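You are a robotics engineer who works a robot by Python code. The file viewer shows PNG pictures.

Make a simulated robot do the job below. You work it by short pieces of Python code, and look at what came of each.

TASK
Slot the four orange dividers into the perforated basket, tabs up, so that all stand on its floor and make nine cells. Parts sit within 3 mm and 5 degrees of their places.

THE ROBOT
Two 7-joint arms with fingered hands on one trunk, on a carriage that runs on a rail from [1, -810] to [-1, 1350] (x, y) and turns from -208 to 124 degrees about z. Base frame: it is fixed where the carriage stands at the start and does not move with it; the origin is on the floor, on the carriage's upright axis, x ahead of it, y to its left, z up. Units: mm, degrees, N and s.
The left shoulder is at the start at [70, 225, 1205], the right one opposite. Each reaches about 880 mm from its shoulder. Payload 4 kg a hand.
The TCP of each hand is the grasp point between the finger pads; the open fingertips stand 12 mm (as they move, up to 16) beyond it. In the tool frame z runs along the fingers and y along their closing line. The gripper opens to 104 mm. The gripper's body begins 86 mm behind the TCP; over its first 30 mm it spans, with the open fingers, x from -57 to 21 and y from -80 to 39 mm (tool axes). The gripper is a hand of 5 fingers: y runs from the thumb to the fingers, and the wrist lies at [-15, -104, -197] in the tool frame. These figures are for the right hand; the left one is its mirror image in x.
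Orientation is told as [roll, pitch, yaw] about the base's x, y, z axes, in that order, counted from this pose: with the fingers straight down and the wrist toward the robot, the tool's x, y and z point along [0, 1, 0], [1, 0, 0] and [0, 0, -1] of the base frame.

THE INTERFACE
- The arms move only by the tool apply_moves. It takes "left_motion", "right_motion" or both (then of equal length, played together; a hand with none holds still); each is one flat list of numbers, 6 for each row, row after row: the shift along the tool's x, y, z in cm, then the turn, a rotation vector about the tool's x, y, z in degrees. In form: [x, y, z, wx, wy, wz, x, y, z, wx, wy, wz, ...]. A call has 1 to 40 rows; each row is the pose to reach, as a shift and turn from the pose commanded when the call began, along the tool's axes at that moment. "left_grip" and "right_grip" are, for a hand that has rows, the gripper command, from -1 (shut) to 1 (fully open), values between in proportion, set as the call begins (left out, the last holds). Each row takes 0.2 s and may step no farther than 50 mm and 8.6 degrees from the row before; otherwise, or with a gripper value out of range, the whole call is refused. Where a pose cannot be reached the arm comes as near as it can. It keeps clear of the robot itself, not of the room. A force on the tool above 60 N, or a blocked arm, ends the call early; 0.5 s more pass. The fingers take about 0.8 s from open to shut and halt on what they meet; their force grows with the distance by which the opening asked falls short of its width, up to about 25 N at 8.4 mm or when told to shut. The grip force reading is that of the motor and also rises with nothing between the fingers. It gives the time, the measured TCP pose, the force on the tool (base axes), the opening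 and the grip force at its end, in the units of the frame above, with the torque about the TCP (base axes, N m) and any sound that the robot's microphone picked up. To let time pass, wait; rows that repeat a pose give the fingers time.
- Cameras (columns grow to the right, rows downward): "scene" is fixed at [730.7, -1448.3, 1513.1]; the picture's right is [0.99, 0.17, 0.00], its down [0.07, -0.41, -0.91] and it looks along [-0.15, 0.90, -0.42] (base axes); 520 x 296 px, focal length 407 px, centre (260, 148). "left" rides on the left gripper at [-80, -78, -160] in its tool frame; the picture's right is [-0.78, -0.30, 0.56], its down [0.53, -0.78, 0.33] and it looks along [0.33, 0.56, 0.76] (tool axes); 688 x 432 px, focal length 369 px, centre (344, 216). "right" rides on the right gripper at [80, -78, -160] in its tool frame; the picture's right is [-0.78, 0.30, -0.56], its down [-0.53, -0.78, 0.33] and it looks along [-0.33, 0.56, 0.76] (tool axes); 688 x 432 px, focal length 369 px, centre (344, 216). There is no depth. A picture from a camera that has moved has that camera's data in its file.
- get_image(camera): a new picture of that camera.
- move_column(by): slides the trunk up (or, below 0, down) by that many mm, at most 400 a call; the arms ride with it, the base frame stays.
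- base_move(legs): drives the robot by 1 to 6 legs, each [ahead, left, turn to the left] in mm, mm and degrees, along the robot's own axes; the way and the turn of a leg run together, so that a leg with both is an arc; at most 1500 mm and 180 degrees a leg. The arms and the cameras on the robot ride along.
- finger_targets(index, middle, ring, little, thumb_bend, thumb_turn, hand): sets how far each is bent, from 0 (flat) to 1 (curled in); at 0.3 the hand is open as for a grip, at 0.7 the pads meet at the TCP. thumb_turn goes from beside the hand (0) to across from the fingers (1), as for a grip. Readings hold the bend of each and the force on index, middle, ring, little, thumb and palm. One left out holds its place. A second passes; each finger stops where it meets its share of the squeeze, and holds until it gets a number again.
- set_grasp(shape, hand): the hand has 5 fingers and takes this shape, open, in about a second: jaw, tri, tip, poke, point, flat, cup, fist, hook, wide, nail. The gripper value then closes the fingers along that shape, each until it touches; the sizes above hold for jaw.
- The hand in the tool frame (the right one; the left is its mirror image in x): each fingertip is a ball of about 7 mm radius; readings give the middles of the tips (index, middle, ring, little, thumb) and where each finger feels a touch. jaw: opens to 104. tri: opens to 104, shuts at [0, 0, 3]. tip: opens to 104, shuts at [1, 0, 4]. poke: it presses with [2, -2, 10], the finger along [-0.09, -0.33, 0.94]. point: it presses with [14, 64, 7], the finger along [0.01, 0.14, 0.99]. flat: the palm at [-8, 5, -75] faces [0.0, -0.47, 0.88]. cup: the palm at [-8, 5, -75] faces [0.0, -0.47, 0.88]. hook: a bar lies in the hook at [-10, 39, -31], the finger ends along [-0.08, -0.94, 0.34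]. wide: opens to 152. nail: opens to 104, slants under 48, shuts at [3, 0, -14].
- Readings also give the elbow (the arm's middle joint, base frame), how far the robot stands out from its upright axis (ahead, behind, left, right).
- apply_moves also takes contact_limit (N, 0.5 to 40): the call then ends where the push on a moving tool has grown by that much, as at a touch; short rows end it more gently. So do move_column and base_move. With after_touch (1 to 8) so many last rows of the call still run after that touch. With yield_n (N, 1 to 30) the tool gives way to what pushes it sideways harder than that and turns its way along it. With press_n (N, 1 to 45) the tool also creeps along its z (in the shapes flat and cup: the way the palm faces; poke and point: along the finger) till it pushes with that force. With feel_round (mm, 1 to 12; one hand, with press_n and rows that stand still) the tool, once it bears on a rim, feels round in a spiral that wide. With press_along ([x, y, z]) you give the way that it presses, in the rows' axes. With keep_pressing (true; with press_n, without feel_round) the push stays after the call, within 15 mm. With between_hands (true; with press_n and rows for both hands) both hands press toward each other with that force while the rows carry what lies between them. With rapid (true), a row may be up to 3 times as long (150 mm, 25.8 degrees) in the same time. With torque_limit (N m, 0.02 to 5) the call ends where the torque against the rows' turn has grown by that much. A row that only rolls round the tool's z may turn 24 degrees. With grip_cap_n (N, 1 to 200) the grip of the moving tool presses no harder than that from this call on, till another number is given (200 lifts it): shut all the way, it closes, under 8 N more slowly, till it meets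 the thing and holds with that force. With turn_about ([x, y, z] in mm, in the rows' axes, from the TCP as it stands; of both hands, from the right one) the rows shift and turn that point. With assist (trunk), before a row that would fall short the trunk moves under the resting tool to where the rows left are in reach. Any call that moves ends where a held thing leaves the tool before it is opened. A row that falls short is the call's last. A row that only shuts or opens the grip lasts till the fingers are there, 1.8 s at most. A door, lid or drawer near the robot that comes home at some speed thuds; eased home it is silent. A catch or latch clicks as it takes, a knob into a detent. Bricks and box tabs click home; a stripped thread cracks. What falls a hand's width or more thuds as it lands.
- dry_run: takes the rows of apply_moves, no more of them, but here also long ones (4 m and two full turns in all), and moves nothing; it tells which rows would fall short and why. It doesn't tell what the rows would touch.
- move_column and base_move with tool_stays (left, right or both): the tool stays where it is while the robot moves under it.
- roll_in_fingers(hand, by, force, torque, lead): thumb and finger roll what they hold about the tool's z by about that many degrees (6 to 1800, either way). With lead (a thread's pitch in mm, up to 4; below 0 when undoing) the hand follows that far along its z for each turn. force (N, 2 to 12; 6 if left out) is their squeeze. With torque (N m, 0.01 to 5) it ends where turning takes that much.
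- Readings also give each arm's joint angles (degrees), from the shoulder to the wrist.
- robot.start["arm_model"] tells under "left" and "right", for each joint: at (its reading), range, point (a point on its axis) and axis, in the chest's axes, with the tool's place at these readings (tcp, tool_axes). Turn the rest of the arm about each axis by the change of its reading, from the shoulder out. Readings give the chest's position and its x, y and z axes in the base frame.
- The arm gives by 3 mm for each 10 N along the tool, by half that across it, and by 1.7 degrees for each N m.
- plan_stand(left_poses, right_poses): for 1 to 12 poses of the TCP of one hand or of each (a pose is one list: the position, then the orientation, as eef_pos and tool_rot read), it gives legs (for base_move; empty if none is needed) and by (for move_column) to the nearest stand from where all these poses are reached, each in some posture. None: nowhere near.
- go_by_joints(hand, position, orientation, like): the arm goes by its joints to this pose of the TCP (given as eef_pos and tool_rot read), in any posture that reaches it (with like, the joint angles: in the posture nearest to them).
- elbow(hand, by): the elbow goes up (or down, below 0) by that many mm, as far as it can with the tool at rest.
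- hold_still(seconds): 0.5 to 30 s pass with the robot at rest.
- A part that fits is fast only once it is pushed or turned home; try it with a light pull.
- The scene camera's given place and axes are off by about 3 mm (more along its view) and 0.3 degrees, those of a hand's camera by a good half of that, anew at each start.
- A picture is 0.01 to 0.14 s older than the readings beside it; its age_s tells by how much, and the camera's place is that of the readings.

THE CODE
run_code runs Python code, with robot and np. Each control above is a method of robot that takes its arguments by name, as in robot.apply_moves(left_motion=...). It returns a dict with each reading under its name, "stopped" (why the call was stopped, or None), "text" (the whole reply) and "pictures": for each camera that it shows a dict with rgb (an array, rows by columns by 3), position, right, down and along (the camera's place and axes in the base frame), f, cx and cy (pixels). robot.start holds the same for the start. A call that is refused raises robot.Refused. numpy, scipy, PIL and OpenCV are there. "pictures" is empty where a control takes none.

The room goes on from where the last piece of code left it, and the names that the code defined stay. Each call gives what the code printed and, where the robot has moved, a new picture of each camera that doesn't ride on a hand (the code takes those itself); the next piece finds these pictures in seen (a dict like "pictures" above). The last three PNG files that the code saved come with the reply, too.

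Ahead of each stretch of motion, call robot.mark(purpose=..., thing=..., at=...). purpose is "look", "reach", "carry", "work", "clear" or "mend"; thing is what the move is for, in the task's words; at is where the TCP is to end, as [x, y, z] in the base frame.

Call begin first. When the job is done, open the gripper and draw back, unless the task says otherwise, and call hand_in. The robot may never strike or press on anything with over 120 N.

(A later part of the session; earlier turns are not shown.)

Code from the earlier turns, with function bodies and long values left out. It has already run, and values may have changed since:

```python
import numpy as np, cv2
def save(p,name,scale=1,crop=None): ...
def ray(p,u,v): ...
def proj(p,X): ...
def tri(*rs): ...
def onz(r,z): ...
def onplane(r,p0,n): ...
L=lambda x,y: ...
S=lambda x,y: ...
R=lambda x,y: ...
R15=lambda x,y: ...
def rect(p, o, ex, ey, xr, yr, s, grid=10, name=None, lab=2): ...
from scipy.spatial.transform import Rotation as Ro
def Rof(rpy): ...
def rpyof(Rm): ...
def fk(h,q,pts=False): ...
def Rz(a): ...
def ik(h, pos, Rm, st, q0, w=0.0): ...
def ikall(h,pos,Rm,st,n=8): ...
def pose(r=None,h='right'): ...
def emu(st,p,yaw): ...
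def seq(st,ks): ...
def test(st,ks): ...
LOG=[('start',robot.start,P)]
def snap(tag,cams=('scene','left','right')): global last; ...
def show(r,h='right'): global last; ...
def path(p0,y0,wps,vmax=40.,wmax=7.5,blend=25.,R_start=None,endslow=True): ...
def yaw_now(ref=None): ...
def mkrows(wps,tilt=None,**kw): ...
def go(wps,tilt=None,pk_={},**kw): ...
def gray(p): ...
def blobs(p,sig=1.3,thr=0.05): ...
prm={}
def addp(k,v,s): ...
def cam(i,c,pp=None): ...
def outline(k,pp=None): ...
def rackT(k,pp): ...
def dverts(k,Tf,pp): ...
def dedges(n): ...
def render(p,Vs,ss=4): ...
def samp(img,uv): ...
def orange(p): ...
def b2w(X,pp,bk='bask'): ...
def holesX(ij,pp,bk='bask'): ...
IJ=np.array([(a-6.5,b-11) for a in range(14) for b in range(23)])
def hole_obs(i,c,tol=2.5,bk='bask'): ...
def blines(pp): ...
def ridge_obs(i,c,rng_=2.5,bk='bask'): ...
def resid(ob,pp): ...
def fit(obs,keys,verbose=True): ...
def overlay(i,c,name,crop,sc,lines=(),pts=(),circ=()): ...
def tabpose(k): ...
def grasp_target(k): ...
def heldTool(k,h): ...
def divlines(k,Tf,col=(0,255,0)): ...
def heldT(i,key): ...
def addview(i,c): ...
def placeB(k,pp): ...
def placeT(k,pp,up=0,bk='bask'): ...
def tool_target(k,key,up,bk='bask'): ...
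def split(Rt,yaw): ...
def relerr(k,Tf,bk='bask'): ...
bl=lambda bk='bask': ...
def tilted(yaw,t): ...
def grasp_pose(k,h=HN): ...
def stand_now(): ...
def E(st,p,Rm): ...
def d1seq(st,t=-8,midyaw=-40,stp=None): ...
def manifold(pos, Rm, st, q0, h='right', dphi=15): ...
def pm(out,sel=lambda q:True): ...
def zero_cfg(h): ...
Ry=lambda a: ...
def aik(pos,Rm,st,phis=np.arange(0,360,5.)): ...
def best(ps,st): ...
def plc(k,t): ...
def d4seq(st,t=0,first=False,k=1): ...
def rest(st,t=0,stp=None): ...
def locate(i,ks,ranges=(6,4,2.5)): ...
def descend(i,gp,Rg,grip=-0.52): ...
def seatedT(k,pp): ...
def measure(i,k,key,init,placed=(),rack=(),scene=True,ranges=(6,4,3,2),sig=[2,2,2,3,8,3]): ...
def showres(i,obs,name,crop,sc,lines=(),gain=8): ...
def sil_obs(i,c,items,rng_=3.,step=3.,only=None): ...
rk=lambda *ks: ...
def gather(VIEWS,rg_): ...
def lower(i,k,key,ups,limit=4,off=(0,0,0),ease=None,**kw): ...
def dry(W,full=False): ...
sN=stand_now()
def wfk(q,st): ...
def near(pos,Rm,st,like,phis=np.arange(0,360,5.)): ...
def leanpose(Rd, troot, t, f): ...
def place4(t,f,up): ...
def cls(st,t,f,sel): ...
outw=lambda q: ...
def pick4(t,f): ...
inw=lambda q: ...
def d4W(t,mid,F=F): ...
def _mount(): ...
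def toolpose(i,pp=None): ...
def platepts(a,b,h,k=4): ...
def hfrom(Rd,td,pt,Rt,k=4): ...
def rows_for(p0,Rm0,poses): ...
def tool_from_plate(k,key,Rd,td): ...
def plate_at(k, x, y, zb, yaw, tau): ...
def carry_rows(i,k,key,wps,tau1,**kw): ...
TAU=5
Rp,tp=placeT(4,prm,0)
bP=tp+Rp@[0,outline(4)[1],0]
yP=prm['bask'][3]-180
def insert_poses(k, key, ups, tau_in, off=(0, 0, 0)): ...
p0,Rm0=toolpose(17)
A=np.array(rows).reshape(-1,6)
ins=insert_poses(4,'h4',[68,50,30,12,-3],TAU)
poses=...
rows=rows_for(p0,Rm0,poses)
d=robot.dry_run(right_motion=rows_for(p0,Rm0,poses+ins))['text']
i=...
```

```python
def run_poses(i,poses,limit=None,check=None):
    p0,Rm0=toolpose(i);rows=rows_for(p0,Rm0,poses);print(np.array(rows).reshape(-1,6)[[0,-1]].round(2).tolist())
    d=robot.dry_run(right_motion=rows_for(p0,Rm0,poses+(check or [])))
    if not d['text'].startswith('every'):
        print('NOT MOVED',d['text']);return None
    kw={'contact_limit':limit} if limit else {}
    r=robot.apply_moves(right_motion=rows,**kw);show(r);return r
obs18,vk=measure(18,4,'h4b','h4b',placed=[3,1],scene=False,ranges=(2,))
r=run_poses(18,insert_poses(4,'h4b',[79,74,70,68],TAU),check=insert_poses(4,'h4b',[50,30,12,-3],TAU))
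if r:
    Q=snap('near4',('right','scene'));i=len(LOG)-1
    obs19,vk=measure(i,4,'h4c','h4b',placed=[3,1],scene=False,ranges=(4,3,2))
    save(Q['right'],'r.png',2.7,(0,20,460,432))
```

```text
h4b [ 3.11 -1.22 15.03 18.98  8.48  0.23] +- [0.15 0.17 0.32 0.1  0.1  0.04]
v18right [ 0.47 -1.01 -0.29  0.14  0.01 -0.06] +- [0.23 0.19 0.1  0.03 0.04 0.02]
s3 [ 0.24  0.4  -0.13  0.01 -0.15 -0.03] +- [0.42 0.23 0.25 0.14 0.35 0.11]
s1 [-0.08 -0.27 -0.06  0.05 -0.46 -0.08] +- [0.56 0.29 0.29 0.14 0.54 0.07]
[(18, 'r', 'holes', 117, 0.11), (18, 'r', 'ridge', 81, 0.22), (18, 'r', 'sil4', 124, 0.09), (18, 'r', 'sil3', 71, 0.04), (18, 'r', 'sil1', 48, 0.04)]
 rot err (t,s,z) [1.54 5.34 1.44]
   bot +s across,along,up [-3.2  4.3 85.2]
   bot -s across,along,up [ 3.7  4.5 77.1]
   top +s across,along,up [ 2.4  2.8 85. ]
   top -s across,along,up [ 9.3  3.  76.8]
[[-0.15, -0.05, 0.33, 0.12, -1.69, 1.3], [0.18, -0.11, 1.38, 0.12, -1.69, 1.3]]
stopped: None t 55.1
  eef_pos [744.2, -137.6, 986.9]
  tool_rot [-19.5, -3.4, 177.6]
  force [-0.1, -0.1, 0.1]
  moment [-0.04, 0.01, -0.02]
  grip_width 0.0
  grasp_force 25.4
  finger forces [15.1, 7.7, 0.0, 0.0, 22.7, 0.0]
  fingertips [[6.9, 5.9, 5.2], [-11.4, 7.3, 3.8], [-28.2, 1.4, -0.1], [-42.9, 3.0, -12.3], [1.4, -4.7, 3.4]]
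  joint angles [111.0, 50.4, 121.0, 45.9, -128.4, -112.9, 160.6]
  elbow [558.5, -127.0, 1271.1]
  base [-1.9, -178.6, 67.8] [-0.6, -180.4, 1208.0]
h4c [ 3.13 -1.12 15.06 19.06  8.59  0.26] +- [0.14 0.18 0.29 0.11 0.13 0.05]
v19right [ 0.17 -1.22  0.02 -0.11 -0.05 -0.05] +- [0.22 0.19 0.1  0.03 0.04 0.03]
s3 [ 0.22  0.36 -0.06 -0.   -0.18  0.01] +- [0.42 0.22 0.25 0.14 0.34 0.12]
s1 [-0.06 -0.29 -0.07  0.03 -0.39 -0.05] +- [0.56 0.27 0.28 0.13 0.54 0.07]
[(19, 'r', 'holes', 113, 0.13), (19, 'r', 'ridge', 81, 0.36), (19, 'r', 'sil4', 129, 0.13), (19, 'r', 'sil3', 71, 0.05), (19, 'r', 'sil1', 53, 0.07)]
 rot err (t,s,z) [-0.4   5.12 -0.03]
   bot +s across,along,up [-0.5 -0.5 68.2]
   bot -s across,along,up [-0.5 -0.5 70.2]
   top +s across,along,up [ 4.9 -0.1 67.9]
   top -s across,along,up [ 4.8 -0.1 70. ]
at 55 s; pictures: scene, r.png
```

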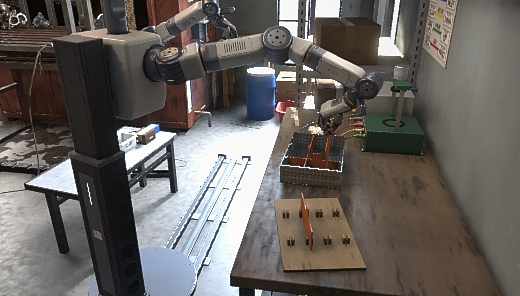

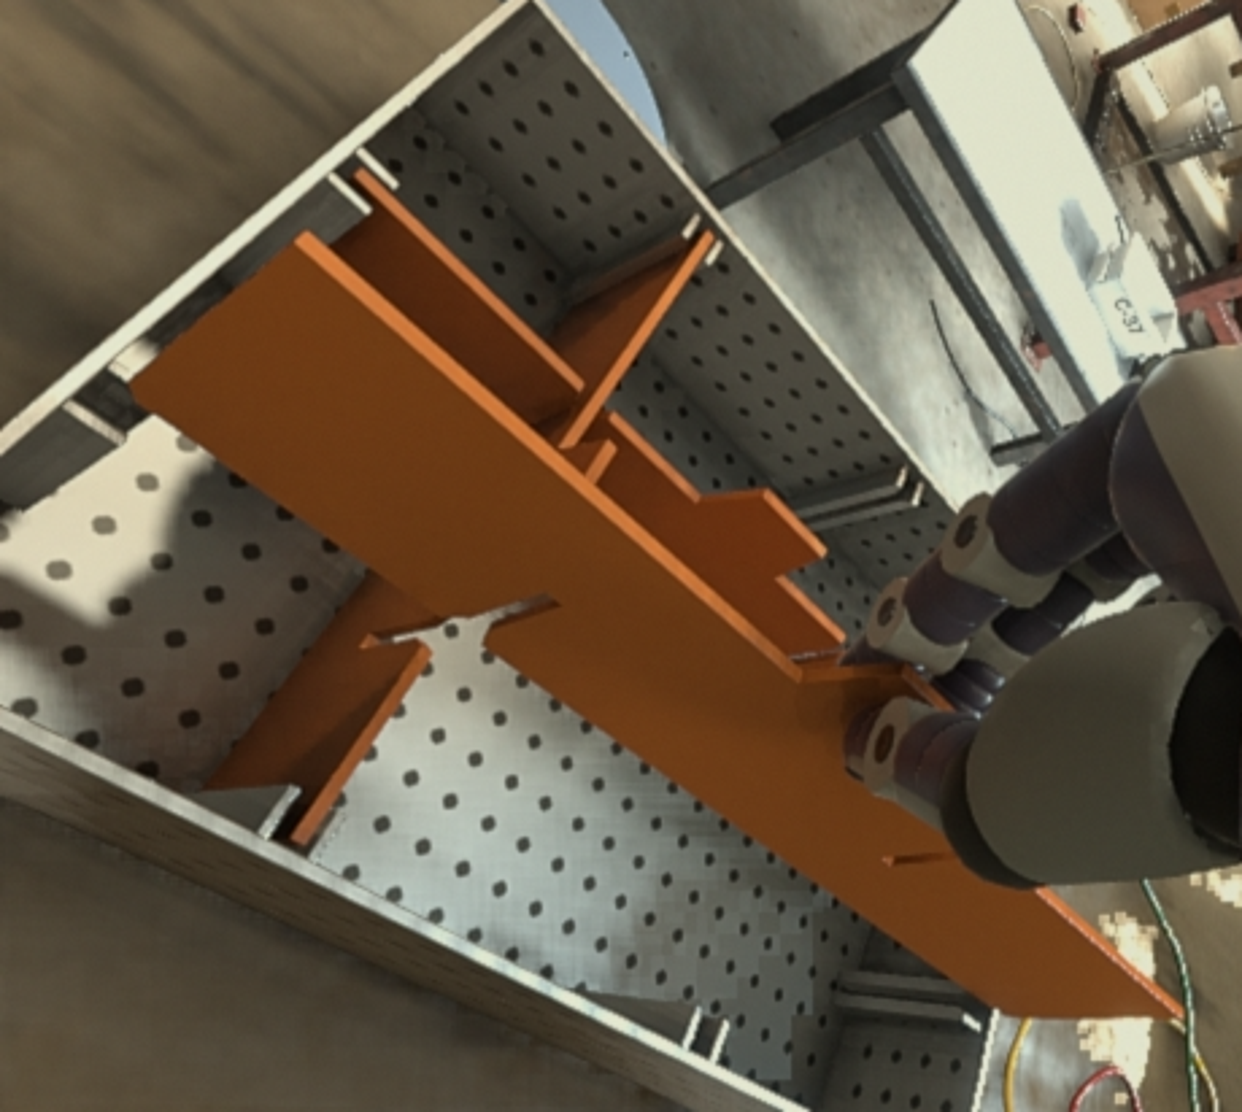

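```python
r=run_poses(i,insert_poses(4,'h4c',[65,60,55,50,45,40,35,32],TAU,off=(0.3,0,0)),limit=4,check=insert_poses(4,'h4c',[12,-3],TAU))
if r:
    Q=snap('in4',('right','scene'));i=len(LOG)-1
    obs20,vk=measure(i,4,'h4d','h4c',placed=[3,1],scene=False,ranges=(6,4,3,2))
    save(Q['right'],'r.png',2.7,(0,0,460,432))
```

```text
[[0.13, -0.02, 0.38, -0.12, 0.4, 0.05], [1.22, -0.5, 3.45, -0.12, 0.4, 0.05]]
stopped: stopped in row 4 (right hand): the force on the tool changed by as much as was asked; the commanded pose now lies on the row's line, as far along as the tool got t 56.4
  eef_pos [744.0, -137.9, 976.8]
  tool_rot [-19.0, -3.4, 177.6]
  force [0.0, 0.0, -0.7]
  moment [0.0, -0.02, -0.01]
  grip_width 0.0
  grasp_force 24.9
  finger forces [15.8, 7.6, 0.1, 0.0, 23.5, 0.0]
  fingertips [[5.6, 6.1, 5.7], [-10.2, 7.0, 4.4], [-28.2, 1.4, -0.1], [-42.9, 3.0, -12.3], [1.2, -6.0, 2.9]]
  joint angles [111.2, 50.6, 122.3, 46.0, -129.8, -111.8, 161.2]
  elbow [558.7, -125.5, 1267.6]
  base [-1.9, -178.6, 67.8] [0.1, -180.9, 1204.0]
h4d [ 2.9  -0.86 15.01 18.99  7.77 -1.38] +- [0.17 0.22 0.33 0.13 0.14 0.06]
v20right [ 0.52  0.41 -0.8  -0.02 -0.07 -0.  ] +- [0.21 0.18 0.1  0.03 0.04 0.03]
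s3 [ 0.12  0.33 -0.09 -0.   -0.06  0.01] +- [0.42 0.22 0.24 0.14 0.34 0.12]
s1 [-0.06 -0.36 -0.1   0.05 -0.44 -0.04] +- [0.56 0.27 0.28 0.13 0.54 0.07]
[(20, 'r', 'holes', 103, 0.14), (20, 'r', 'ridge', 80, 0.35), (20, 'r', 'sil4', 102, 0.13), (20, 'r', 'sil3', 74, 0.04), (20, 'r', 'sil1', 55, 0.09)]
 rot err (t,s,z) [ 0.07  4.14 -1.47]
   bot +s across,along,up [ 3.9 -0.4 59.1]
   bot -s across,along,up [-3.6 -0.3 59. ]
   top +s across,along,up [ 8.2 -0.6 58.9]
   top -s across,along,up [ 0.8 -0.5 58.8]
at 56 s; pictures: scene, r.png
```

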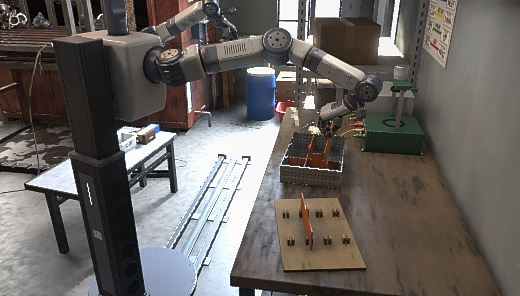

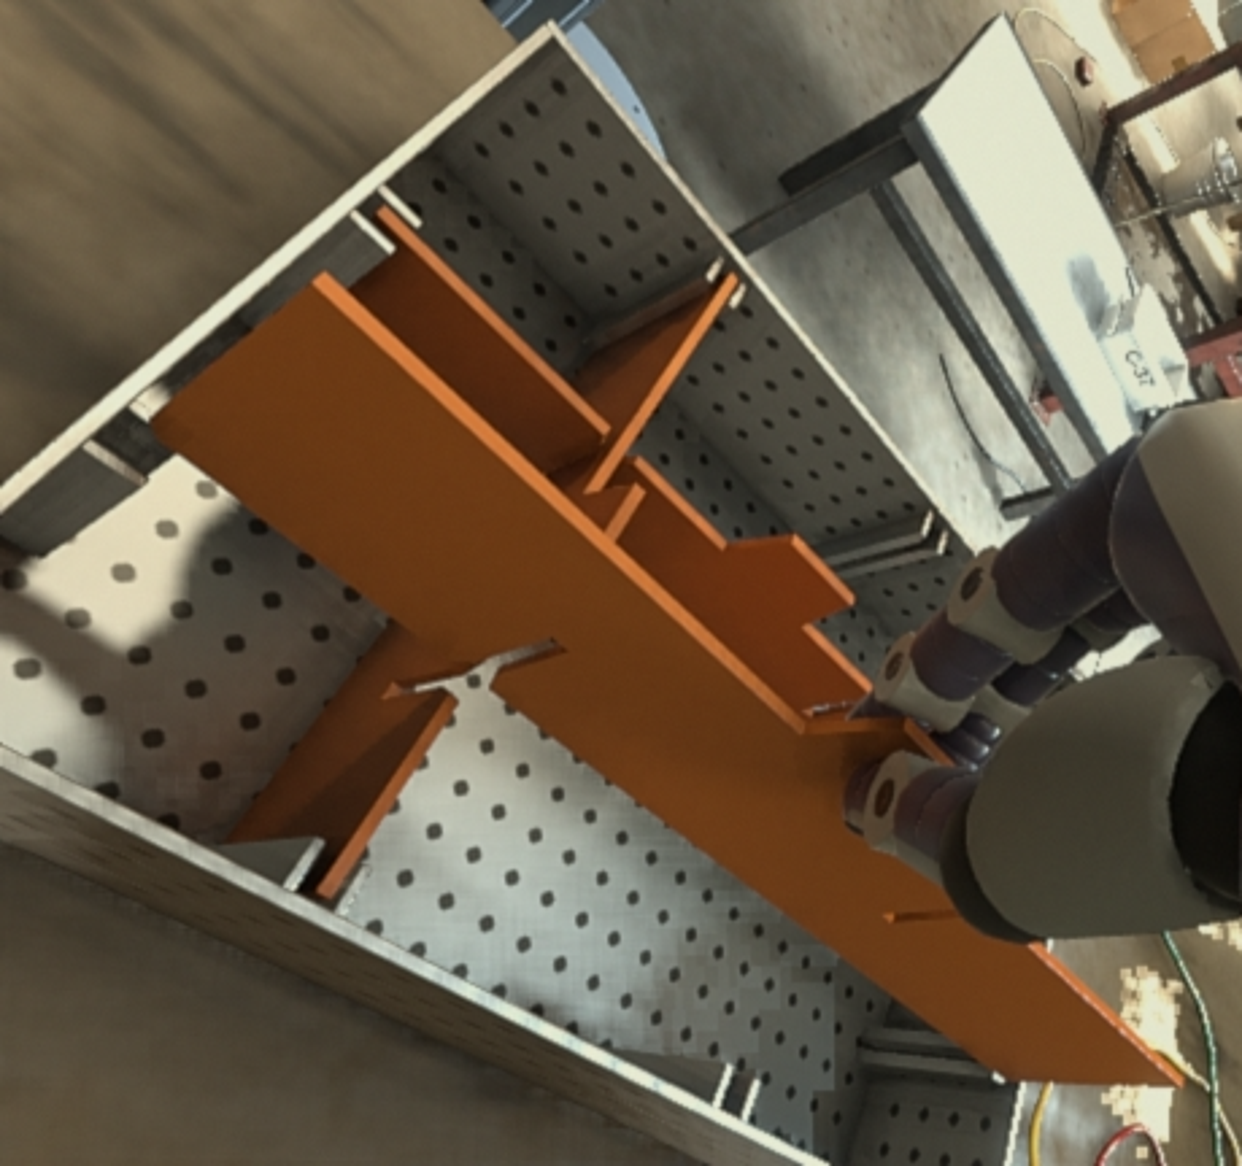

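```python
robot.mark(purpose='mend',thing='long orange divider with one slot up and one down',at=[744,-138,980])
TAU=4.2
p0,Rm0=toolpose(i)
ps=insert_poses(4,'h4d',[62.5,62.5],TAU,off=(0.3,0,0))
r=run_poses(i,[(p0+[0,0,3],Rm0)]+ps[:1],check=insert_poses(4,'h4d',[50,30,12,-3],TAU))
if r:
    Q=snap('near4b',('right','scene'));i=len(LOG)-1
    obs21,vk=measure(i,4,'h4e','h4d',placed=[3,1],scene=False,ranges=(4,3,2))
    L_=divlines(4,heldT(i,'h4e'))+bl()
    overlay(i,'right','a.png',(10,120,110,220),8,lines=L_)
    overlay(i,'right','b.png',(320,345,450,432),8,lines=L_)
```

```text
[[-0.1, 0.02, -0.28, 0.0, 0.0, 0.0], [-0.07, -0.07, -0.35, -0.42, 0.07, -1.41]]
stopped: None t 57.3
  eef_pos [744.5, -138.2, 980.8]
  tool_rot [-18.9, -3.3, 179.1]
  force [0.0, -0.3, -0.7]
  moment [0.01, -0.02, 0.01]
  grip_width 0.0
  grasp_force 24.6
  finger forces [15.8, 7.7, 0.0, 0.1, 23.5, 0.1]
  fingertips [[5.6, 6.1, 5.7], [-10.2, 7.0, 4.4], [-28.2, 1.4, -0.1], [-42.9, 3.0, -12.3], [1.2, -6.0, 2.9]]
  joint angles [110.8, 50.6, 122.1, 45.0, -130.2, -112.7, 160.3]
  elbow [561.7, -125.8, 1267.9]
  base [-1.9, -178.6, 67.8] [0.6, -180.7, 1204.1]
h4e [ 2.69 -1.13 14.83 18.43  7.91 -1.25] +- [0.12 0.17 0.26 0.09 0.12 0.04]
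v21right [-0.15 -0.01 -1.    0.13  0.03 -0.07] +- [0.22 0.19 0.1  0.03 0.04 0.03]
s3 [ 0.05  1.19 -0.43  0.17 -0.34 -0.11] +- [0.42 0.13 0.24 0.12 0.35 0.11]
s1 [-0.05 -0.2  -0.06  0.05 -0.42 -0.05] +- [0.56 0.28 0.28 0.13 0.54 0.07]
[(21, 'r', 'holes', 107, 0.15), (21, 'r', 'ridge', 80, 0.35), (21, 'r', 'sil4', 140, 0.12), (21, 'r', 'sil3', 80, 0.06), (21, 'r', 'sil1', 52, 0.08)]
 rot err (t,s,z) [-0.5   4.33  0.15]
   bot +s across,along,up [-0.9 -1.5 60.9]
   bot -s across,along,up [ 0.  -1.5 63.4]
   top +s across,along,up [ 3.7 -1.  60.8]
   top -s across,along,up [ 4.5 -1.  63.3]
at 57 s; pictures: scene, a.png, b.png
```

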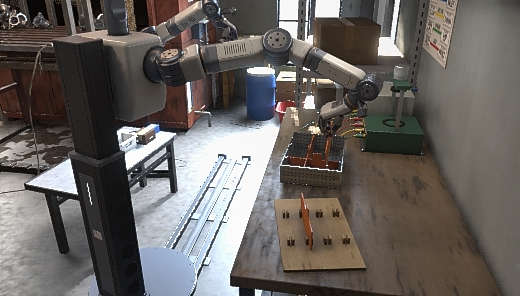

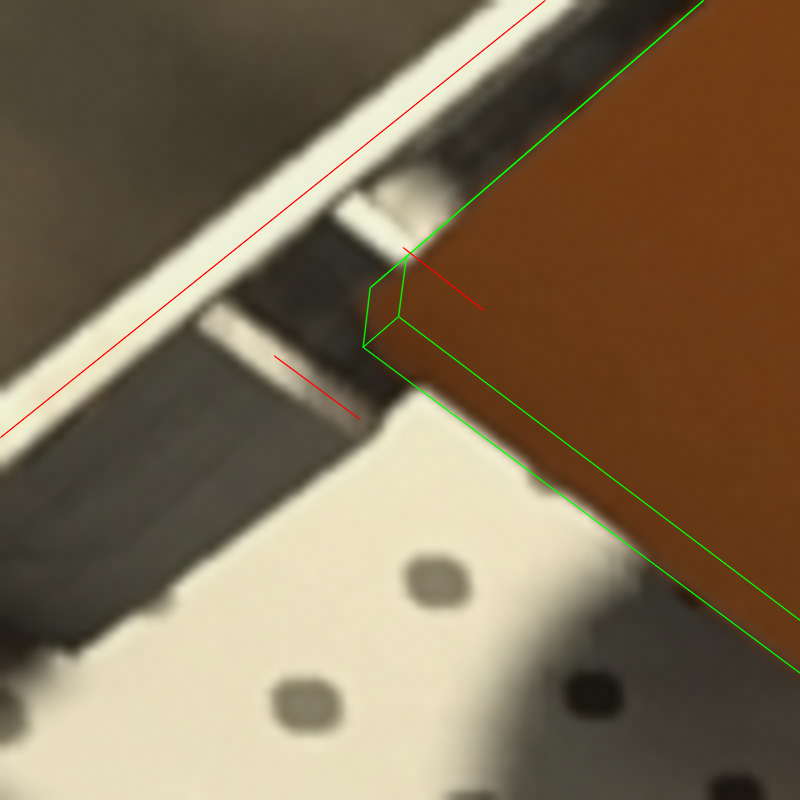

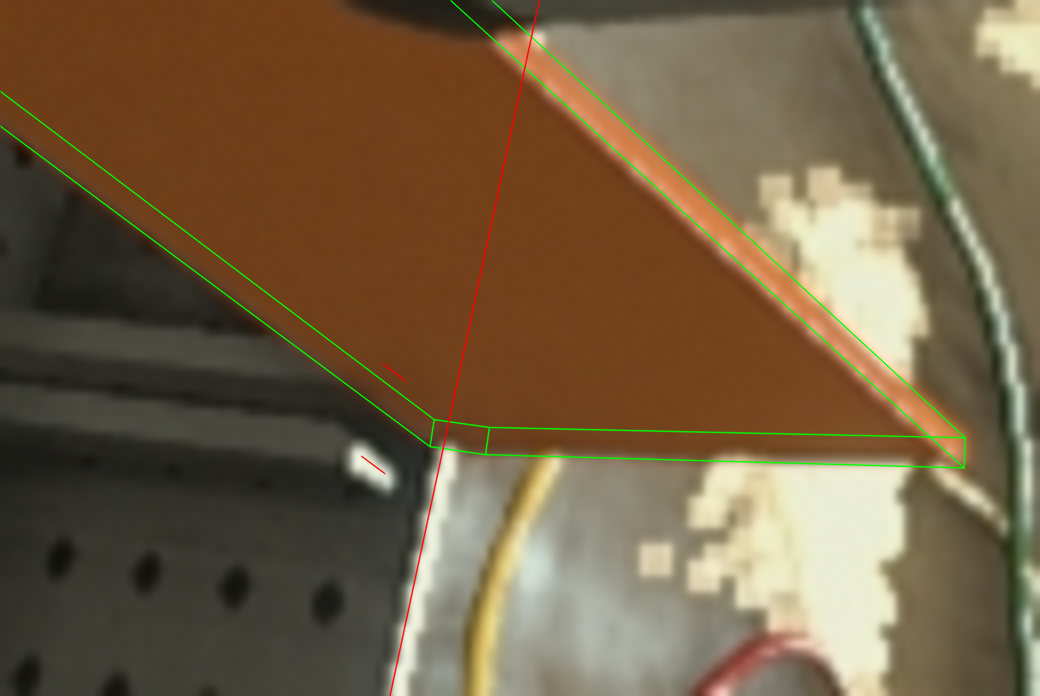

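```python
robot.mark(purpose='carry',thing='long orange divider with one slot up and one down',at=[748,-138,918])
r=run_poses(i,insert_poses(4,'h4e',[61.5,59,56,53,50,48],TAU,off=(0.1,0,0)),limit=4,check=insert_poses(4,'h4e',[30,12,-3],TAU))
if r:
    Q=snap('in4b',('right','scene'));i=len(LOG)-1
    obs22,vk=measure(i,4,'h4f','h4e',placed=[3,1],scene=False,ranges=(6,4,3,2))
    save(Q['right'],'r.png',2.7,(0,0,460,432))
```

```text
[[0.09, 0.02, 0.02, -0.08, 0.47, 0.24], [0.53, -0.08, 1.29, -0.08, 0.47, 0.24]]
stopped: None t 59.1
  eef_pos [743.8, -139.4, 967.1]
  tool_rot [-18.4, -3.8, 179.0]
  force [0.8, 0.4, -0.5]
  moment [-0.03, -0.02, -0.03]
  grip_width 0.0
  grasp_force 24.9
  finger forces [15.8, 7.6, 0.0, 0.0, 23.6, 0.0]
  fingertips [[5.6, 6.1, 5.7], [-10.2, 7.0, 4.4], [-28.2, 1.4, -0.1], [-42.9, 3.0, -12.3], [1.2, -6.0, 2.9]]
  joint angles [107.9, 51.2, 123.7, 43.8, -129.4, -112.4, 160.6]
  elbow [561.9, -126.7, 1254.3]
  base [-1.9, -178.6, 67.8] [0.3, -180.9, 1204.1]
h4f [ 3.3  -0.64 15.64 18.05  8.05 -1.53] +- [0.38 0.37 0.61 0.24 0.18 0.11]
v22right [ 0.12 -0.78  0.21 -0.03 -0.1  -0.21] +- [0.21 0.17 0.09 0.03 0.04 0.02]
s3 [ 0.12  0.39 -0.15  0.01 -0.1   0.  ] +- [0.44 0.22 0.23 0.13 0.36 0.13]
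s1 [-0.07  0.31 -0.01  0.   -0.33  0.02] +- [0.58 0.64 0.29 0.15 0.56 0.07]
[(22, 'r', 'holes', 85, 0.12), (22, 'r', 'ridge', 78, 0.31), (22, 'r', 'sil4', 89, 0.08), (22, 'r', 'sil3', 71, 0.04), (22, 'r', 'sil1', 48, 0.06)]
 rot err (t,s,z) [-0.31  4.16 -0.19]
   bot +s across,along,up [ 0.6  1.1 47. ]
   bot -s across,along,up [-0.3  1.1 48.6]
   top +s across,along,up [ 5.   1.4 46.9]
   top -s across,along,up [ 4.1  1.4 48.5]
at 59 s; pictures: scene, r.png
```

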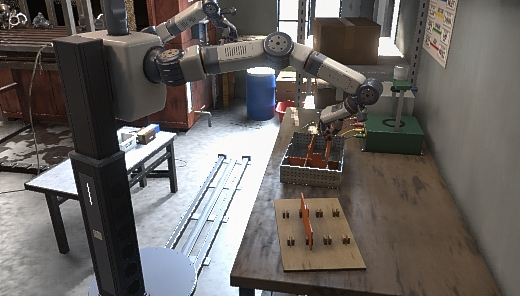

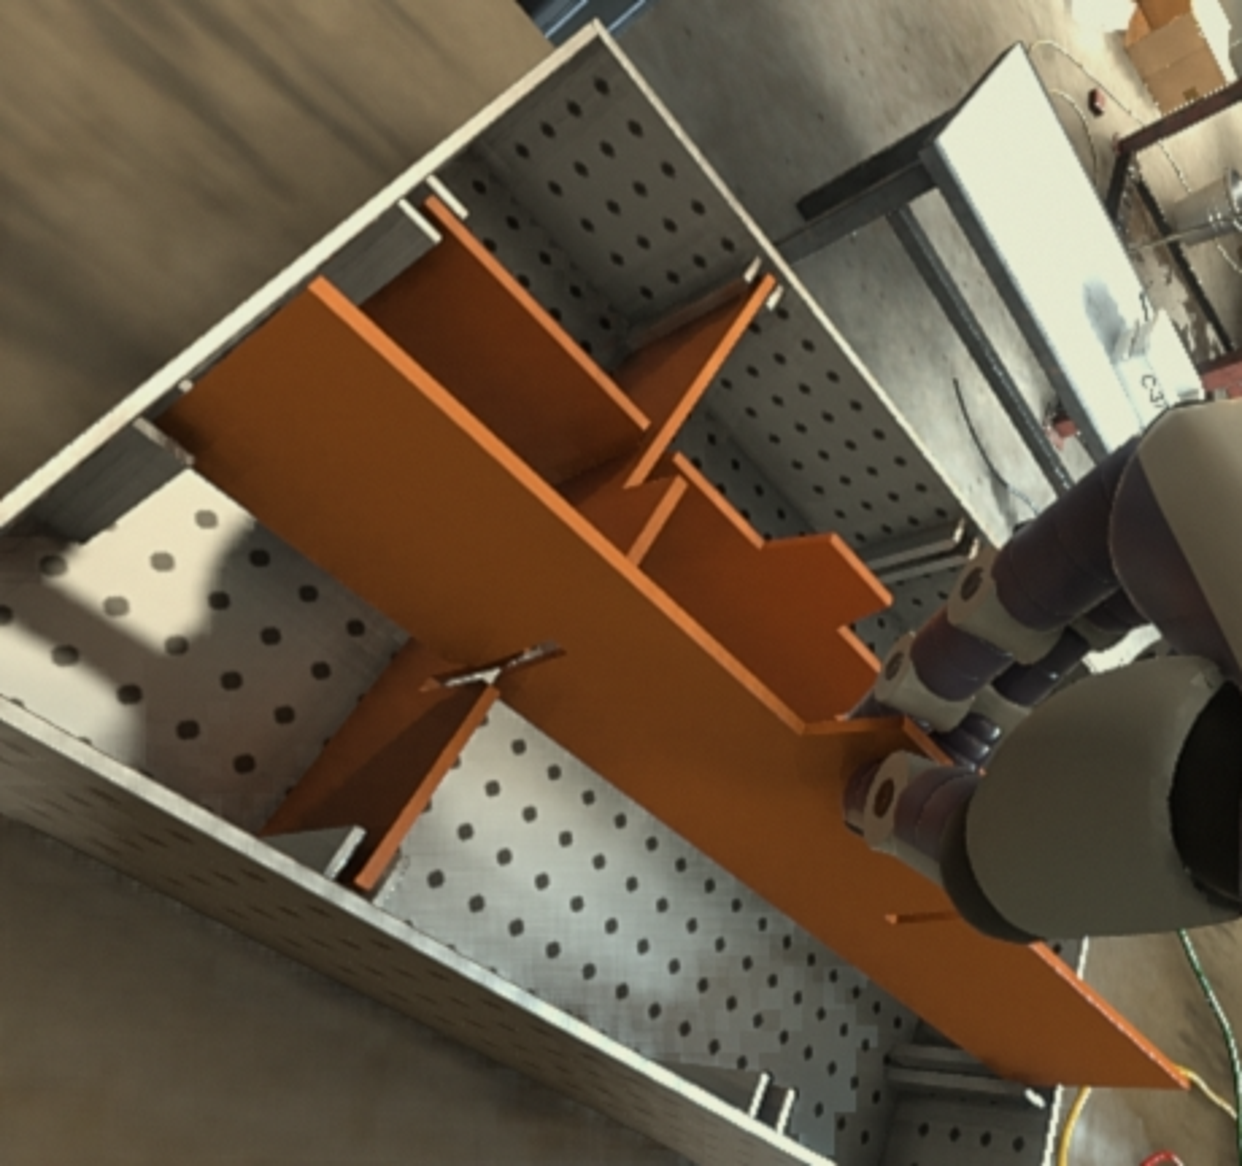

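```python
r=run_poses(i,insert_poses(4,'h4f',[44,39,34,29,24,19,14,9,5,2,0,-1,-2],TAU,off=(0,-0.4,0)),limit=5)
if r:
    Q=snap('down4',('right','scene'));i=len(LOG)-1
    prm['tmp']=prm['h4f']+[0,0.5,0,0,-3.7,1]
    obs23,vk=measure(i,4,'h4g','tmp',placed=[3,1],scene=False,ranges=(6,4,3,2))
    save(Q['right'],'r.png',2.7,(0,0,460,432))
```

```text
[[0.01, -0.13, 0.37, -0.03, 0.33, -0.16], [1.47, -0.79, 4.69, -0.03, 0.33, -0.16]]
stopped: None t 62.2
  eef_pos [748.7, -138.0, 917.8]
  tool_rot [-18.4, -3.8, 179.0]
  force [0.0, -0.1, 2.8]
  moment [-0.03, 0.01, -0.01]
  grip_width 0.0
  grasp_force 25.0
  finger forces [16.2, 7.4, 0.0, 0.0, 23.5, 0.0]
  fingertips [[4.7, 4.9, 4.6], [-9.7, 6.1, 2.0], [-28.2, 1.4, -0.1], [-42.9, 3.0, -12.3], [1.2, -6.0, 2.9]]
  joint angles [95.4, 54.3, 132.4, 36.4, -125.2, -110.8, 162.3]
  elbow [564.2, -133.9, 1215.5]
  base [-1.9, -178.6, 67.8] [-0.5, -181.3, 1210.9]
h4g [ 2.94 -0.1  15.66 18.07  9.41 -1.42] +- [0.52 0.99 1.58 0.59 5.83 1.04]
v23right [-0.21 -0.54  1.07 -0.01 -0.07 -0.14] +- [0.16 0.15 0.09 0.03 0.04 0.02]
s3 [-0.03  0.62 -0.24  0.04 -0.   -0.01] +- [0.49 0.2  0.23 0.13 0.41 0.16]
s1 [ 0.03  0.2  -0.03  0.06 -0.15  0.24] +- [0.44 0.49 0.28 0.12 0.43 0.08]
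[(23, 'r', 'holes', 45, 0.2), (23, 'r', 'ridge', 66, 0.3), (23, 'r', 'sil4', 87, 0.05), (23, 'r', 'sil3', 57, 0.05), (23, 'r', 'sil1', 43, 0.06)]
 rot err (t,s,z) [-0.28  5.44 -0.24]
   bot +s across,along,up [-4.1 -1.  -1.4]
   bot -s across,along,up [-5.3 -1.   0.1]
   top +s across,along,up [ 1.6 -0.7 -1.7]
   top -s across,along,up [ 0.4 -0.7 -0.2]
at 62 s; pictures: scene, r.png
```

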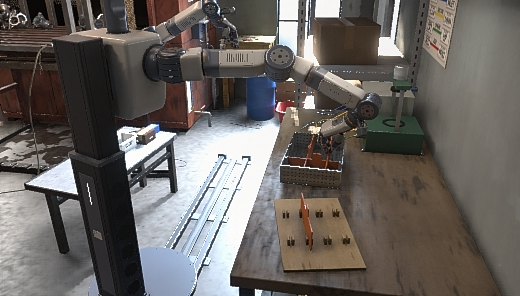

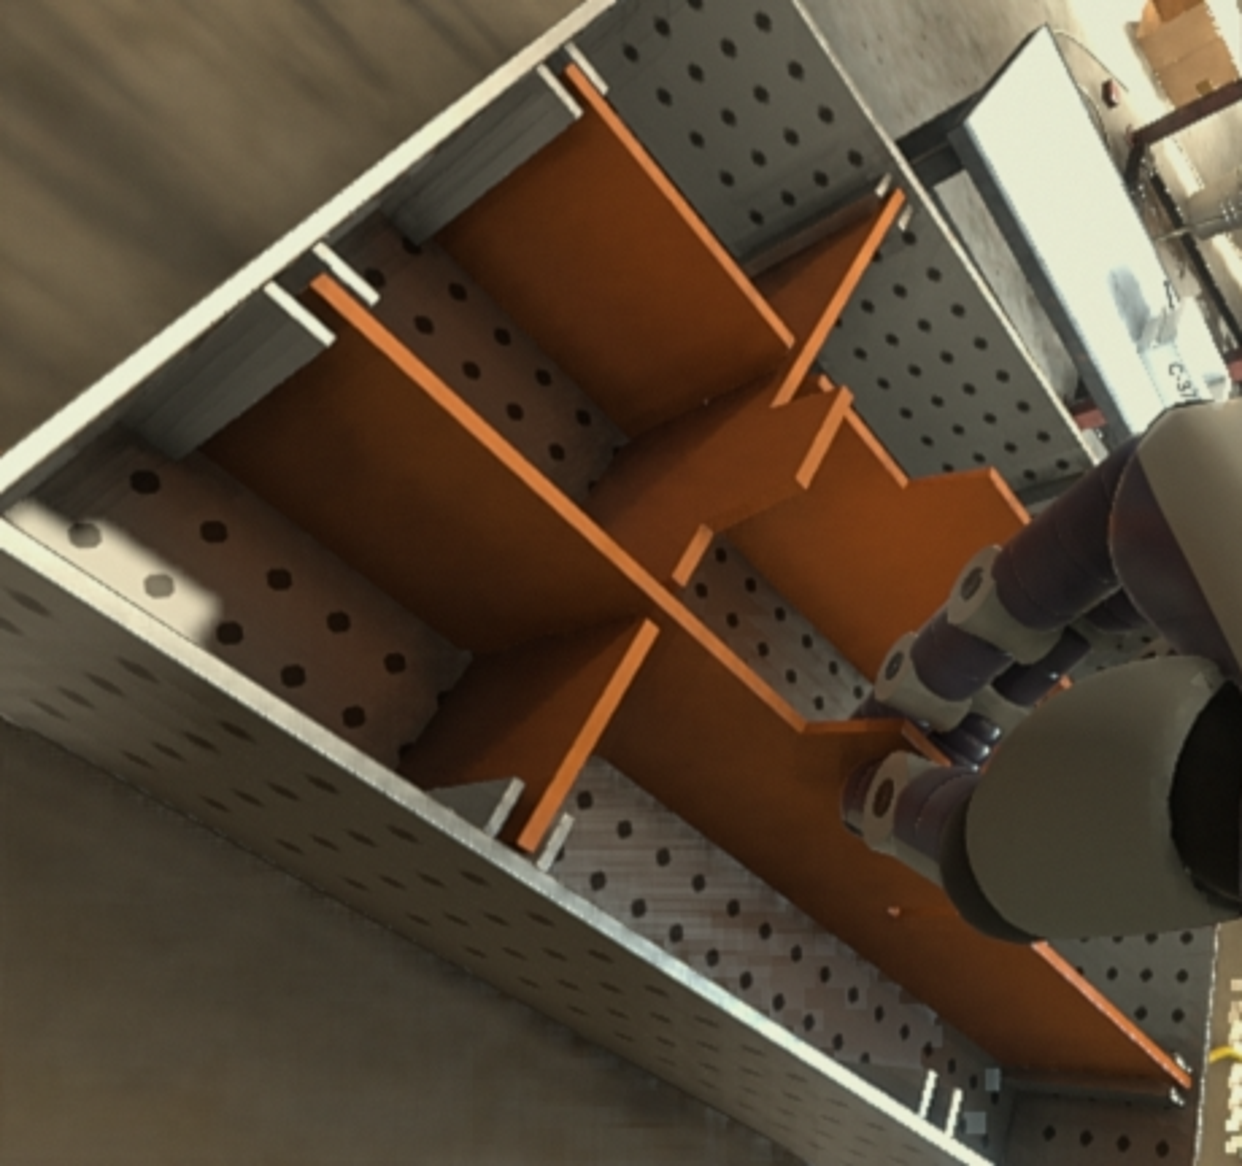

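```python
p,Rm=pose();sN=stand_now()
def pickk(k,t,f):
    root,yw=tabpose(k);return leanpose(Rz(yw),root,t,f)
def placek(k,t,f,up):
    Rd,td=placeT(k,prm,up);return leanpose(Rd,td+Rd@[0,outline(k)[1],60],t,f)
def retposes(g,Rg,hz=40,via=(722,-215,985,-135)):
    p,Rm=pose();A=path(p,-183.5,[(p[0]-2,p[1],975,-183.5),via,(g[0],g[1]+20,985,12.1),(g[0],g[1],g[2]+hz,12.1)],blend=25,wmax=7.9)
    r0=np.radians(split(Rm,-183.5));r1=np.radians(split(Rg,12.1));n=len(A);out=[]
    for j,a in enumerate(A):
        f=np.clip((a[3]+120)/125,0,1)
        out.append((a[:3],Rof([0,0,a[3]])@Ro.from_rotvec(r0+(r1-r0)*f).as_matrix()))
    return out
for f in (0,8,-8):
    g2,Rg2=pickk(2,8,f);ret=retposes(g2,Rg2)
    W=ret+[(g2,Rg2),(g2+[0,0,95],Rg2),placek(2,8,f,100),placek(2,8,f,68),placek(2,8,f,-3),placek(2,8,f,60)]
    print(f,len(ret),dry(ret),'|',dry(W,True))
```

```text
0 29 row 22, 23, 24, 25, 26, 27, 28, 29 (row 22: joint 1, 5  ; short by 4.0 mm and 2.0 degrees | right hand would fall short: row 22, 23, 24, 25, 26, 27, 28, 29, 30, 31, 32, 33, 34, 35 (row 22: joint 1, 5 at its end (1 is at the shoulder); short by 4.0 mm and 2.0 degrees; another posture of the arm reaches the last pose; with assist the robot looks for a place from which the rows are in reach)
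8 29 row 23, 24, 25, 26, 27, 28, 29 (row 23: joint 1, 5  ; short by 10.0 mm and 5.0 degrees | right hand would fall short: row 23, 24, 25, 26, 27, 28, 29, 30, 31, 32, 33, 34, 35 (row 23: joint 1, 5 at its end (1 is at the shoulder); short by 10.0 mm and 5.0 degrees; another posture of the arm reaches the last pose; with assist the robot looks for a place from which the rows are in reach)
-8 29 row 22, 23, 24, 25, 26, 27, 28, 29 (row 22: joint 1, 5  ; short by 13.0 mm and 7.0 degrees | right hand would fall short: row 22, 23, 24, 25, 26, 27, 28, 29, 30, 31, 32, 33, 34, 35 (row 22: joint 1, 5 at its end (1 is at the shoulder); short by 13.0 mm and 7.0 degrees; another posture of the arm reaches the last pose; with assist the robot looks for a place from which the rows are in reach)
at 62 s; pictures: scene
```

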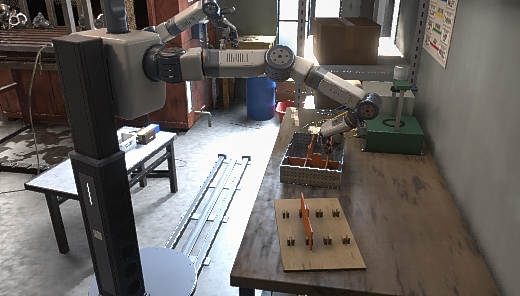

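```python
def retposes(g,Rg,vias,hz=40,y0=-120,y1=5):
    p,Rm=pose();A=path(p,-183.5,[(p[0]-2,p[1],972,-183.5)]+vias+[(g[0],g[1]+20,985,12.1),(g[0],g[1],g[2]+hz,12.1)],blend=22,wmax=7.9,vmax=45)
    r0=np.radians(split(Rm,-183.5));r1=np.radians(split(Rg,12.1));n=len(A);out=[]
    for j,a in enumerate(A):
        f=np.clip((a[3]-y0)/(y1-y0),0,1)
        out.append((a[:3],Rof([0,0,a[3]])@Ro.from_rotvec(r0+(r1-r0)*f).as_matrix()))
    return out
g2,Rg2=pickk(2,8,0)
for vias in ([(722,-260,975,-135)],[(722,-330,975,-135)],[(722,-200,975,-135),(720,-420,975,-80)],[(722,-160,975,-135),(740,-180,975,-40)],[(722,-200,975,-135),(780,-330,975,-50)],[(690,-250,975,-135),(680,-480,975,-90)],[(700,-330,975,-150),(680,-500,975,-110)]):
  for yy in ((-120,5),(-170,-100)):
    ret=retposes(g2,Rg2,vias,y0=yy[0],y1=yy[1])
    W=ret+[(g2,Rg2),(g2+[0,0,95],Rg2),placek(2,8,0,100),placek(2,8,0,68),placek(2,8,0,-3),placek(2,8,0,60)]
    print(vias,yy,len(ret),dry(W,True).split('(row')[-1][:100])
```

```text
[(722, -260, 975, -135)] (-120, 5) 28  22: joint 1, 5 at its end (1 is at the shoulder); short by 16.0 mm and 9.0 degrees; another posture
[(722, -260, 975, -135)] (-170, -100) 28  21: joint 1, 5 at its end (1 is at the shoulder); short by 12.0 mm and 7.0 degrees; another posture
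[(722, -330, 975, -135)] (-120, 5) 28  21: joint 1, 5 at its end (1 is at the shoulder); short by 5.0 mm and 4.0 degrees; another posture 
[(722, -330, 975, -135)] (-170, -100) 28  21: joint 1, 5 at its end (1 is at the shoulder); short by 12.0 mm and 9.0 degrees; another posture
[(722, -200, 975, -135), (720, -420, 975, -80)] (-120, 5) 28  21: joint 1, 5 at its end (1 is at the shoulder); short by 5.0 mm and 4.0 degrees; another posture 
[(722, -200, 975, -135), (720, -420, 975, -80)] (-170, -100) 28  20: joint 1, 5 at its end (1 is at the shoulder); short by 3.0 mm and 3.0 degrees; another posture 
[(722, -160, 975, -135), (740, -180, 975, -40)] (-120, 5) 29  24: joint 1, 5 at its end (1 is at the shoulder); short by 36.0 mm and 6.0 degrees; another posture
[(722, -160, 975, -135), (740, -180, 975, -40)] (-170, -100) 29  23: joint 1, 5 at its end (1 is at the shoulder); short by 5.0 mm and 1.0 degrees; another posture 
[(722, -200, 975, -135), (780, -330, 975, -50)] (-120, 5) 28  22: joint 1, 5 at its end (1 is at the shoulder); short by 7.0 mm and 2.0 degrees; another posture 
[(722, -200, 975, -135), (780, -330, 975, -50)] (-170, -100) 28  22: joint 1, 5 at its end (1 is at the shoulder); short by 18.0 mm and 6.0 degrees; another posture
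[(690, -250, 975, -135), (680, -480, 975, -90)] (-120, 5) 28  21: joint 1, 5 at its end (1 is at the shoulder); short by 5.0 mm and 9.0 degrees; another posture 
[(690, -250, 975, -135), (680, -480, 975, -90)] (-170, -100) 28  20: joint 1, 5 at its end (1 is at the shoulder); short by 4.0 mm and 9.0 degrees; another posture 
[(700, -330, 975, -150), (680, -500, 975, -110)] (-120, 5) 29  21: joint 1, 5 at its end (1 is at the shoulder); short by 2.0 mm and 4.0 degrees; another posture 
[(700, -330, 975, -150), (680, -500, 975, -110)] (-170, -100) 29  20: joint 1, 5 at its end (1 is at the shoulder); short by 2.0 mm and 4.0 degrees; another posture
at 62 s; pictures: scene
```

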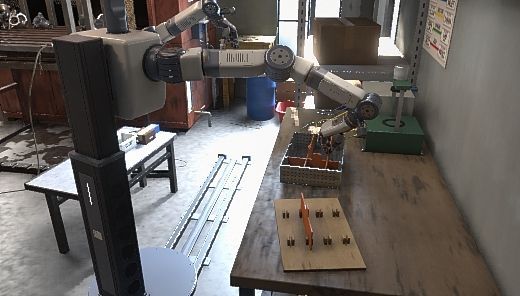

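```python
def pick2r(t,f):
    root,yw=tabpose(2);return leanpose(Rz(yw-180),root,t,f)
def place2r(t,f,up):
    Rd,td=placeT(2,prm,up);return leanpose(Rd@Rz(-180),td+Rd@[0,outline(2)[1],60],t,f)
def bm(ps,st):
    ms=[]
    for a,b in ps:
        o=[x[2] for x in aik(a,b,st,np.arange(150,340,3.)) if inw(x[1]) and x[1][6]>0];ms.append(max(o) if o else -1)
    return min(ms)
for st in (sN,(-230,67.8,1205),(-280,67.8,1205),(-330,67.8,1205)):
    for t in (0,4,8):
        o=[]
        for f in (-15,-8,0,8):
            g,Rg=pick2r(t,f);o.append('%2.0f/%2.0f'%(bm([(g,Rg),(g+[0,0,90],Rg)],st),bm([place2r(8,f,0),place2r(8,f,90)],st)))
        print(st,t,o)
```

```text
(-178.6, 67.8, 1210.9) 0 ['25/23', '20/24', '14/26', '-1/27']
(-178.6, 67.8, 1210.9) 4 ['21/23', '16/24', ' 5/26', '-1/27']
(-178.6, 67.8, 1210.9) 8 ['17/23', '10/24', '-1/26', '-1/27']
(-230, 67.8, 1205) 0 ['25/20', '21/22', '16/25', '10/22']
(-230, 67.8, 1205) 4 ['21/20', '17/22', '12/25', ' 6/22']
(-230, 67.8, 1205) 8 ['17/20', '13/22', ' 8/25', '-1/22']
(-280, 67.8, 1205) 0 ['24/19', '21/21', '17/23', '13/16']
(-280, 67.8, 1205) 4 ['21/19', '18/21', '14/23', ' 9/16']
(-280, 67.8, 1205) 8 ['17/19', '14/21', ' 9/23', ' 4/16']
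(-330, 67.8, 1205) 0 ['24/19', '21/22', '18/16', '14/ 8']
(-330, 67.8, 1205) 4 ['20/19', '17/22', '14/16', '10/ 8']
(-330, 67.8, 1205) 8 ['16/19', '14/22', '11/16', ' 6/ 8']
at 62 s; pictures: none, as the robot has not moved
```

```python
_outline=outline;_placeB=placeB
def outline(k,pp=None):
    if k!=-2: return _outline(k,pp)
    V,tab=_outline(2,pp);return V*[-1,-1,1],-tab
def placeB(k,pp): return (0.4,pp['gpos'][2],-90) if k==-2 else _placeB(k,pp)
addp('d-2',prm['d2']*[1,1,1,-1]-[0,0,180,0],[10,10,3,1.5]);addp('s-2',np.zeros(6),[.7,1.5,.3,.15,1,.3])
def blendposes(wps,R1,yaw0,yaw1,f0=0.2,**kw):
    p,Rm=pose();A=path(p,yaw0,wps,**kw);r0=np.radians(split(Rm,yaw0));r1=np.radians(split(R1,yaw1));n=len(A);out=[]
    for j,a in enumerate(A):
        f=np.clip(((j+1)/n-f0)/(.9-f0),0,1)
        out.append((a[:3],Rof([0,0,a[3]])@Ro.from_rotvec(r0+(r1-r0)*f).as_matrix()))
    return out
p,Rm=pose()
for t,f in ((6,-7),(4,-7),(2,-7),(4,-3)):
    g2,Rg2=pickk(-2,t,f);y2=prm['d-2'][2]
    ret=blendposes([(p[0]-3,p[1],975,-183.5),(g2[0],g2[1]+25,978,y2),(g2[0],g2[1],g2[2]+40,y2)],Rg2,-183.5,y2,blend=22)
    W=ret+[(g2,Rg2),(g2+[0,0,95],Rg2),placek(-2,8,f,100),placek(-2,8,f,68),placek(-2,8,f,-3),placek(-2,8,f,60)]
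    print(t,f,g2,len(ret),dry(W,True))
    print('   ',[round(max([x[2] for x in aik(a,b,sN,np.arange(150,340,3.)) if inw(x[1])] or [-1])) for a,b in W])
```

```text
6 -7 [ 700.1 -533.5  921.6] 13 every row is in reach
    [7, 6, 8, 8, 8, 8, 9, 9, 11, 13, 15, 16, 15, 14, 13, 24, 24, 25, 24]
4 -7 [ 700.  -533.5  921.6] 13 every row is in reach
    [7, 6, 8, 8, 9, 9, 10, 11, 13, 15, 17, 18, 18, 19, 15, 24, 24, 25, 24]
2 -7 [ 699.9 -533.5  921.6] 13 every row is in reach
    [7, 6, 8, 9, 9, 10, 11, 13, 14, 16, 19, 20, 20, 22, 17, 24, 24, 25, 24]
4 -3 [ 700.  -533.8  921.4] 13 every row is in reach
    [7, 6, 8, 8, 8, 8, 9, 10, 11, 13, 14, 15, 15, 11, 11, 25, 25, 26, 25]
at 62 s; pictures: scene
```

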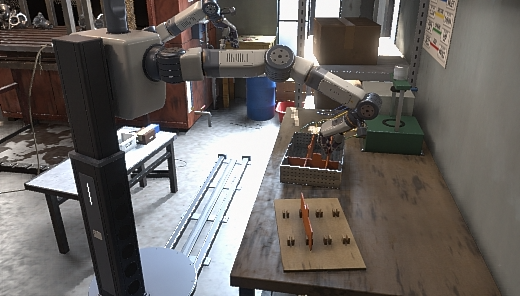

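```python
T2,F2=5,-5
g2,Rg2=pickk(-2,T2,F2);y2=prm['d-2'][2]
p,Rm=pose()
robot.mark(purpose='clear',thing='long orange divider with one slot up and one down',at=[round(p[0]),round(p[1]),975])
r=robot.apply_moves(right_motion=[0]*6,right_grip=-0.48);show(r)
if r['right_grip_width']>15:
    p,Rm=pose()
    ret=blendposes([(p[0]-2,p[1],978,-183.5),(g2[0],g2[1]+25,978,y2),(g2[0],g2[1],g2[2]+40,y2)],Rg2,-183.5,y2,blend=22)
    W=ret+[(g2,Rg2),(g2+[0,0,95],Rg2),placek(-2,8,F2,100),placek(-2,8,F2,68),placek(-2,8,F2,-3),placek(-2,8,F2,60)]
    d=dry(W,True);print(d)
    if d.startswith('every'):
        robot.mark(purpose='reach',thing='short orange divider with both slots down',at=[round(x) for x in g2])
        r=robot.apply_moves(right_motion=rows_for(p,Rm,ret));show(r)
        Q=snap('pre2',('right','scene'));i=len(LOG)-1
        save(Q['right'],'r.png',1.8);save(Q['scene'],'s.png',7,(265,115,375,200))
```

```text
stopped: None t 63.4
  eef_pos [749.4, -137.9, 917.4]
  tool_rot [-18.4, -3.8, 179.1]
  force [0.5, 0.1, 0.1]
  moment [-0.03, 0.04, 0.03]
  grip_width 28.8
  grasp_force 0.1
  finger forces [0.1, 0.0, 0.1, 0.0, 0.0, 0.0]
  fingertips [[6.1, 20.8, 3.8], [-10.4, 20.4, 4.2], [-26.9, 20.2, 0.1], [-42.6, 22.1, -11.7], [-0.4, -20.2, 3.5]]
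  joint angles [95.2, 54.4, 132.5, 36.4, -125.1, -110.7, 162.3]
  elbow [568.8, -135.4, 1211.8]
  base [-1.9, -178.6, 67.8] [-0.0, -181.3, 1210.9]
every row is in reach
stopped: None t 66.4
  eef_pos [699.0, -534.5, 961.6]
  tool_rot [5.3, -4.7, -168.3]
  force [0.1, 0.3, -0.9]
  moment [0.03, 0.02, -0.02]
  grip_width 28.9
  grasp_force 0.1
  finger forces [0.1, 0.0, 0.1, 0.0, 0.0, 0.0]
  fingertips [[6.1, 20.8, 3.8], [-11.0, 20.8, 3.7], [-26.9, 20.2, 0.1], [-41.7, 24.3, -11.7], [-0.4, -20.2, 3.5]]
  joint angles [103.9, 77.8, 103.5, 35.6, -150.3, -98.9, 128.6]
  elbow [564.5, -278.2, 1212.0]
  base [-1.9, -178.6, 67.8] [-0.2, -181.0, 1204.5]
at 66 s; pictures: scene, r.png, s.png
```

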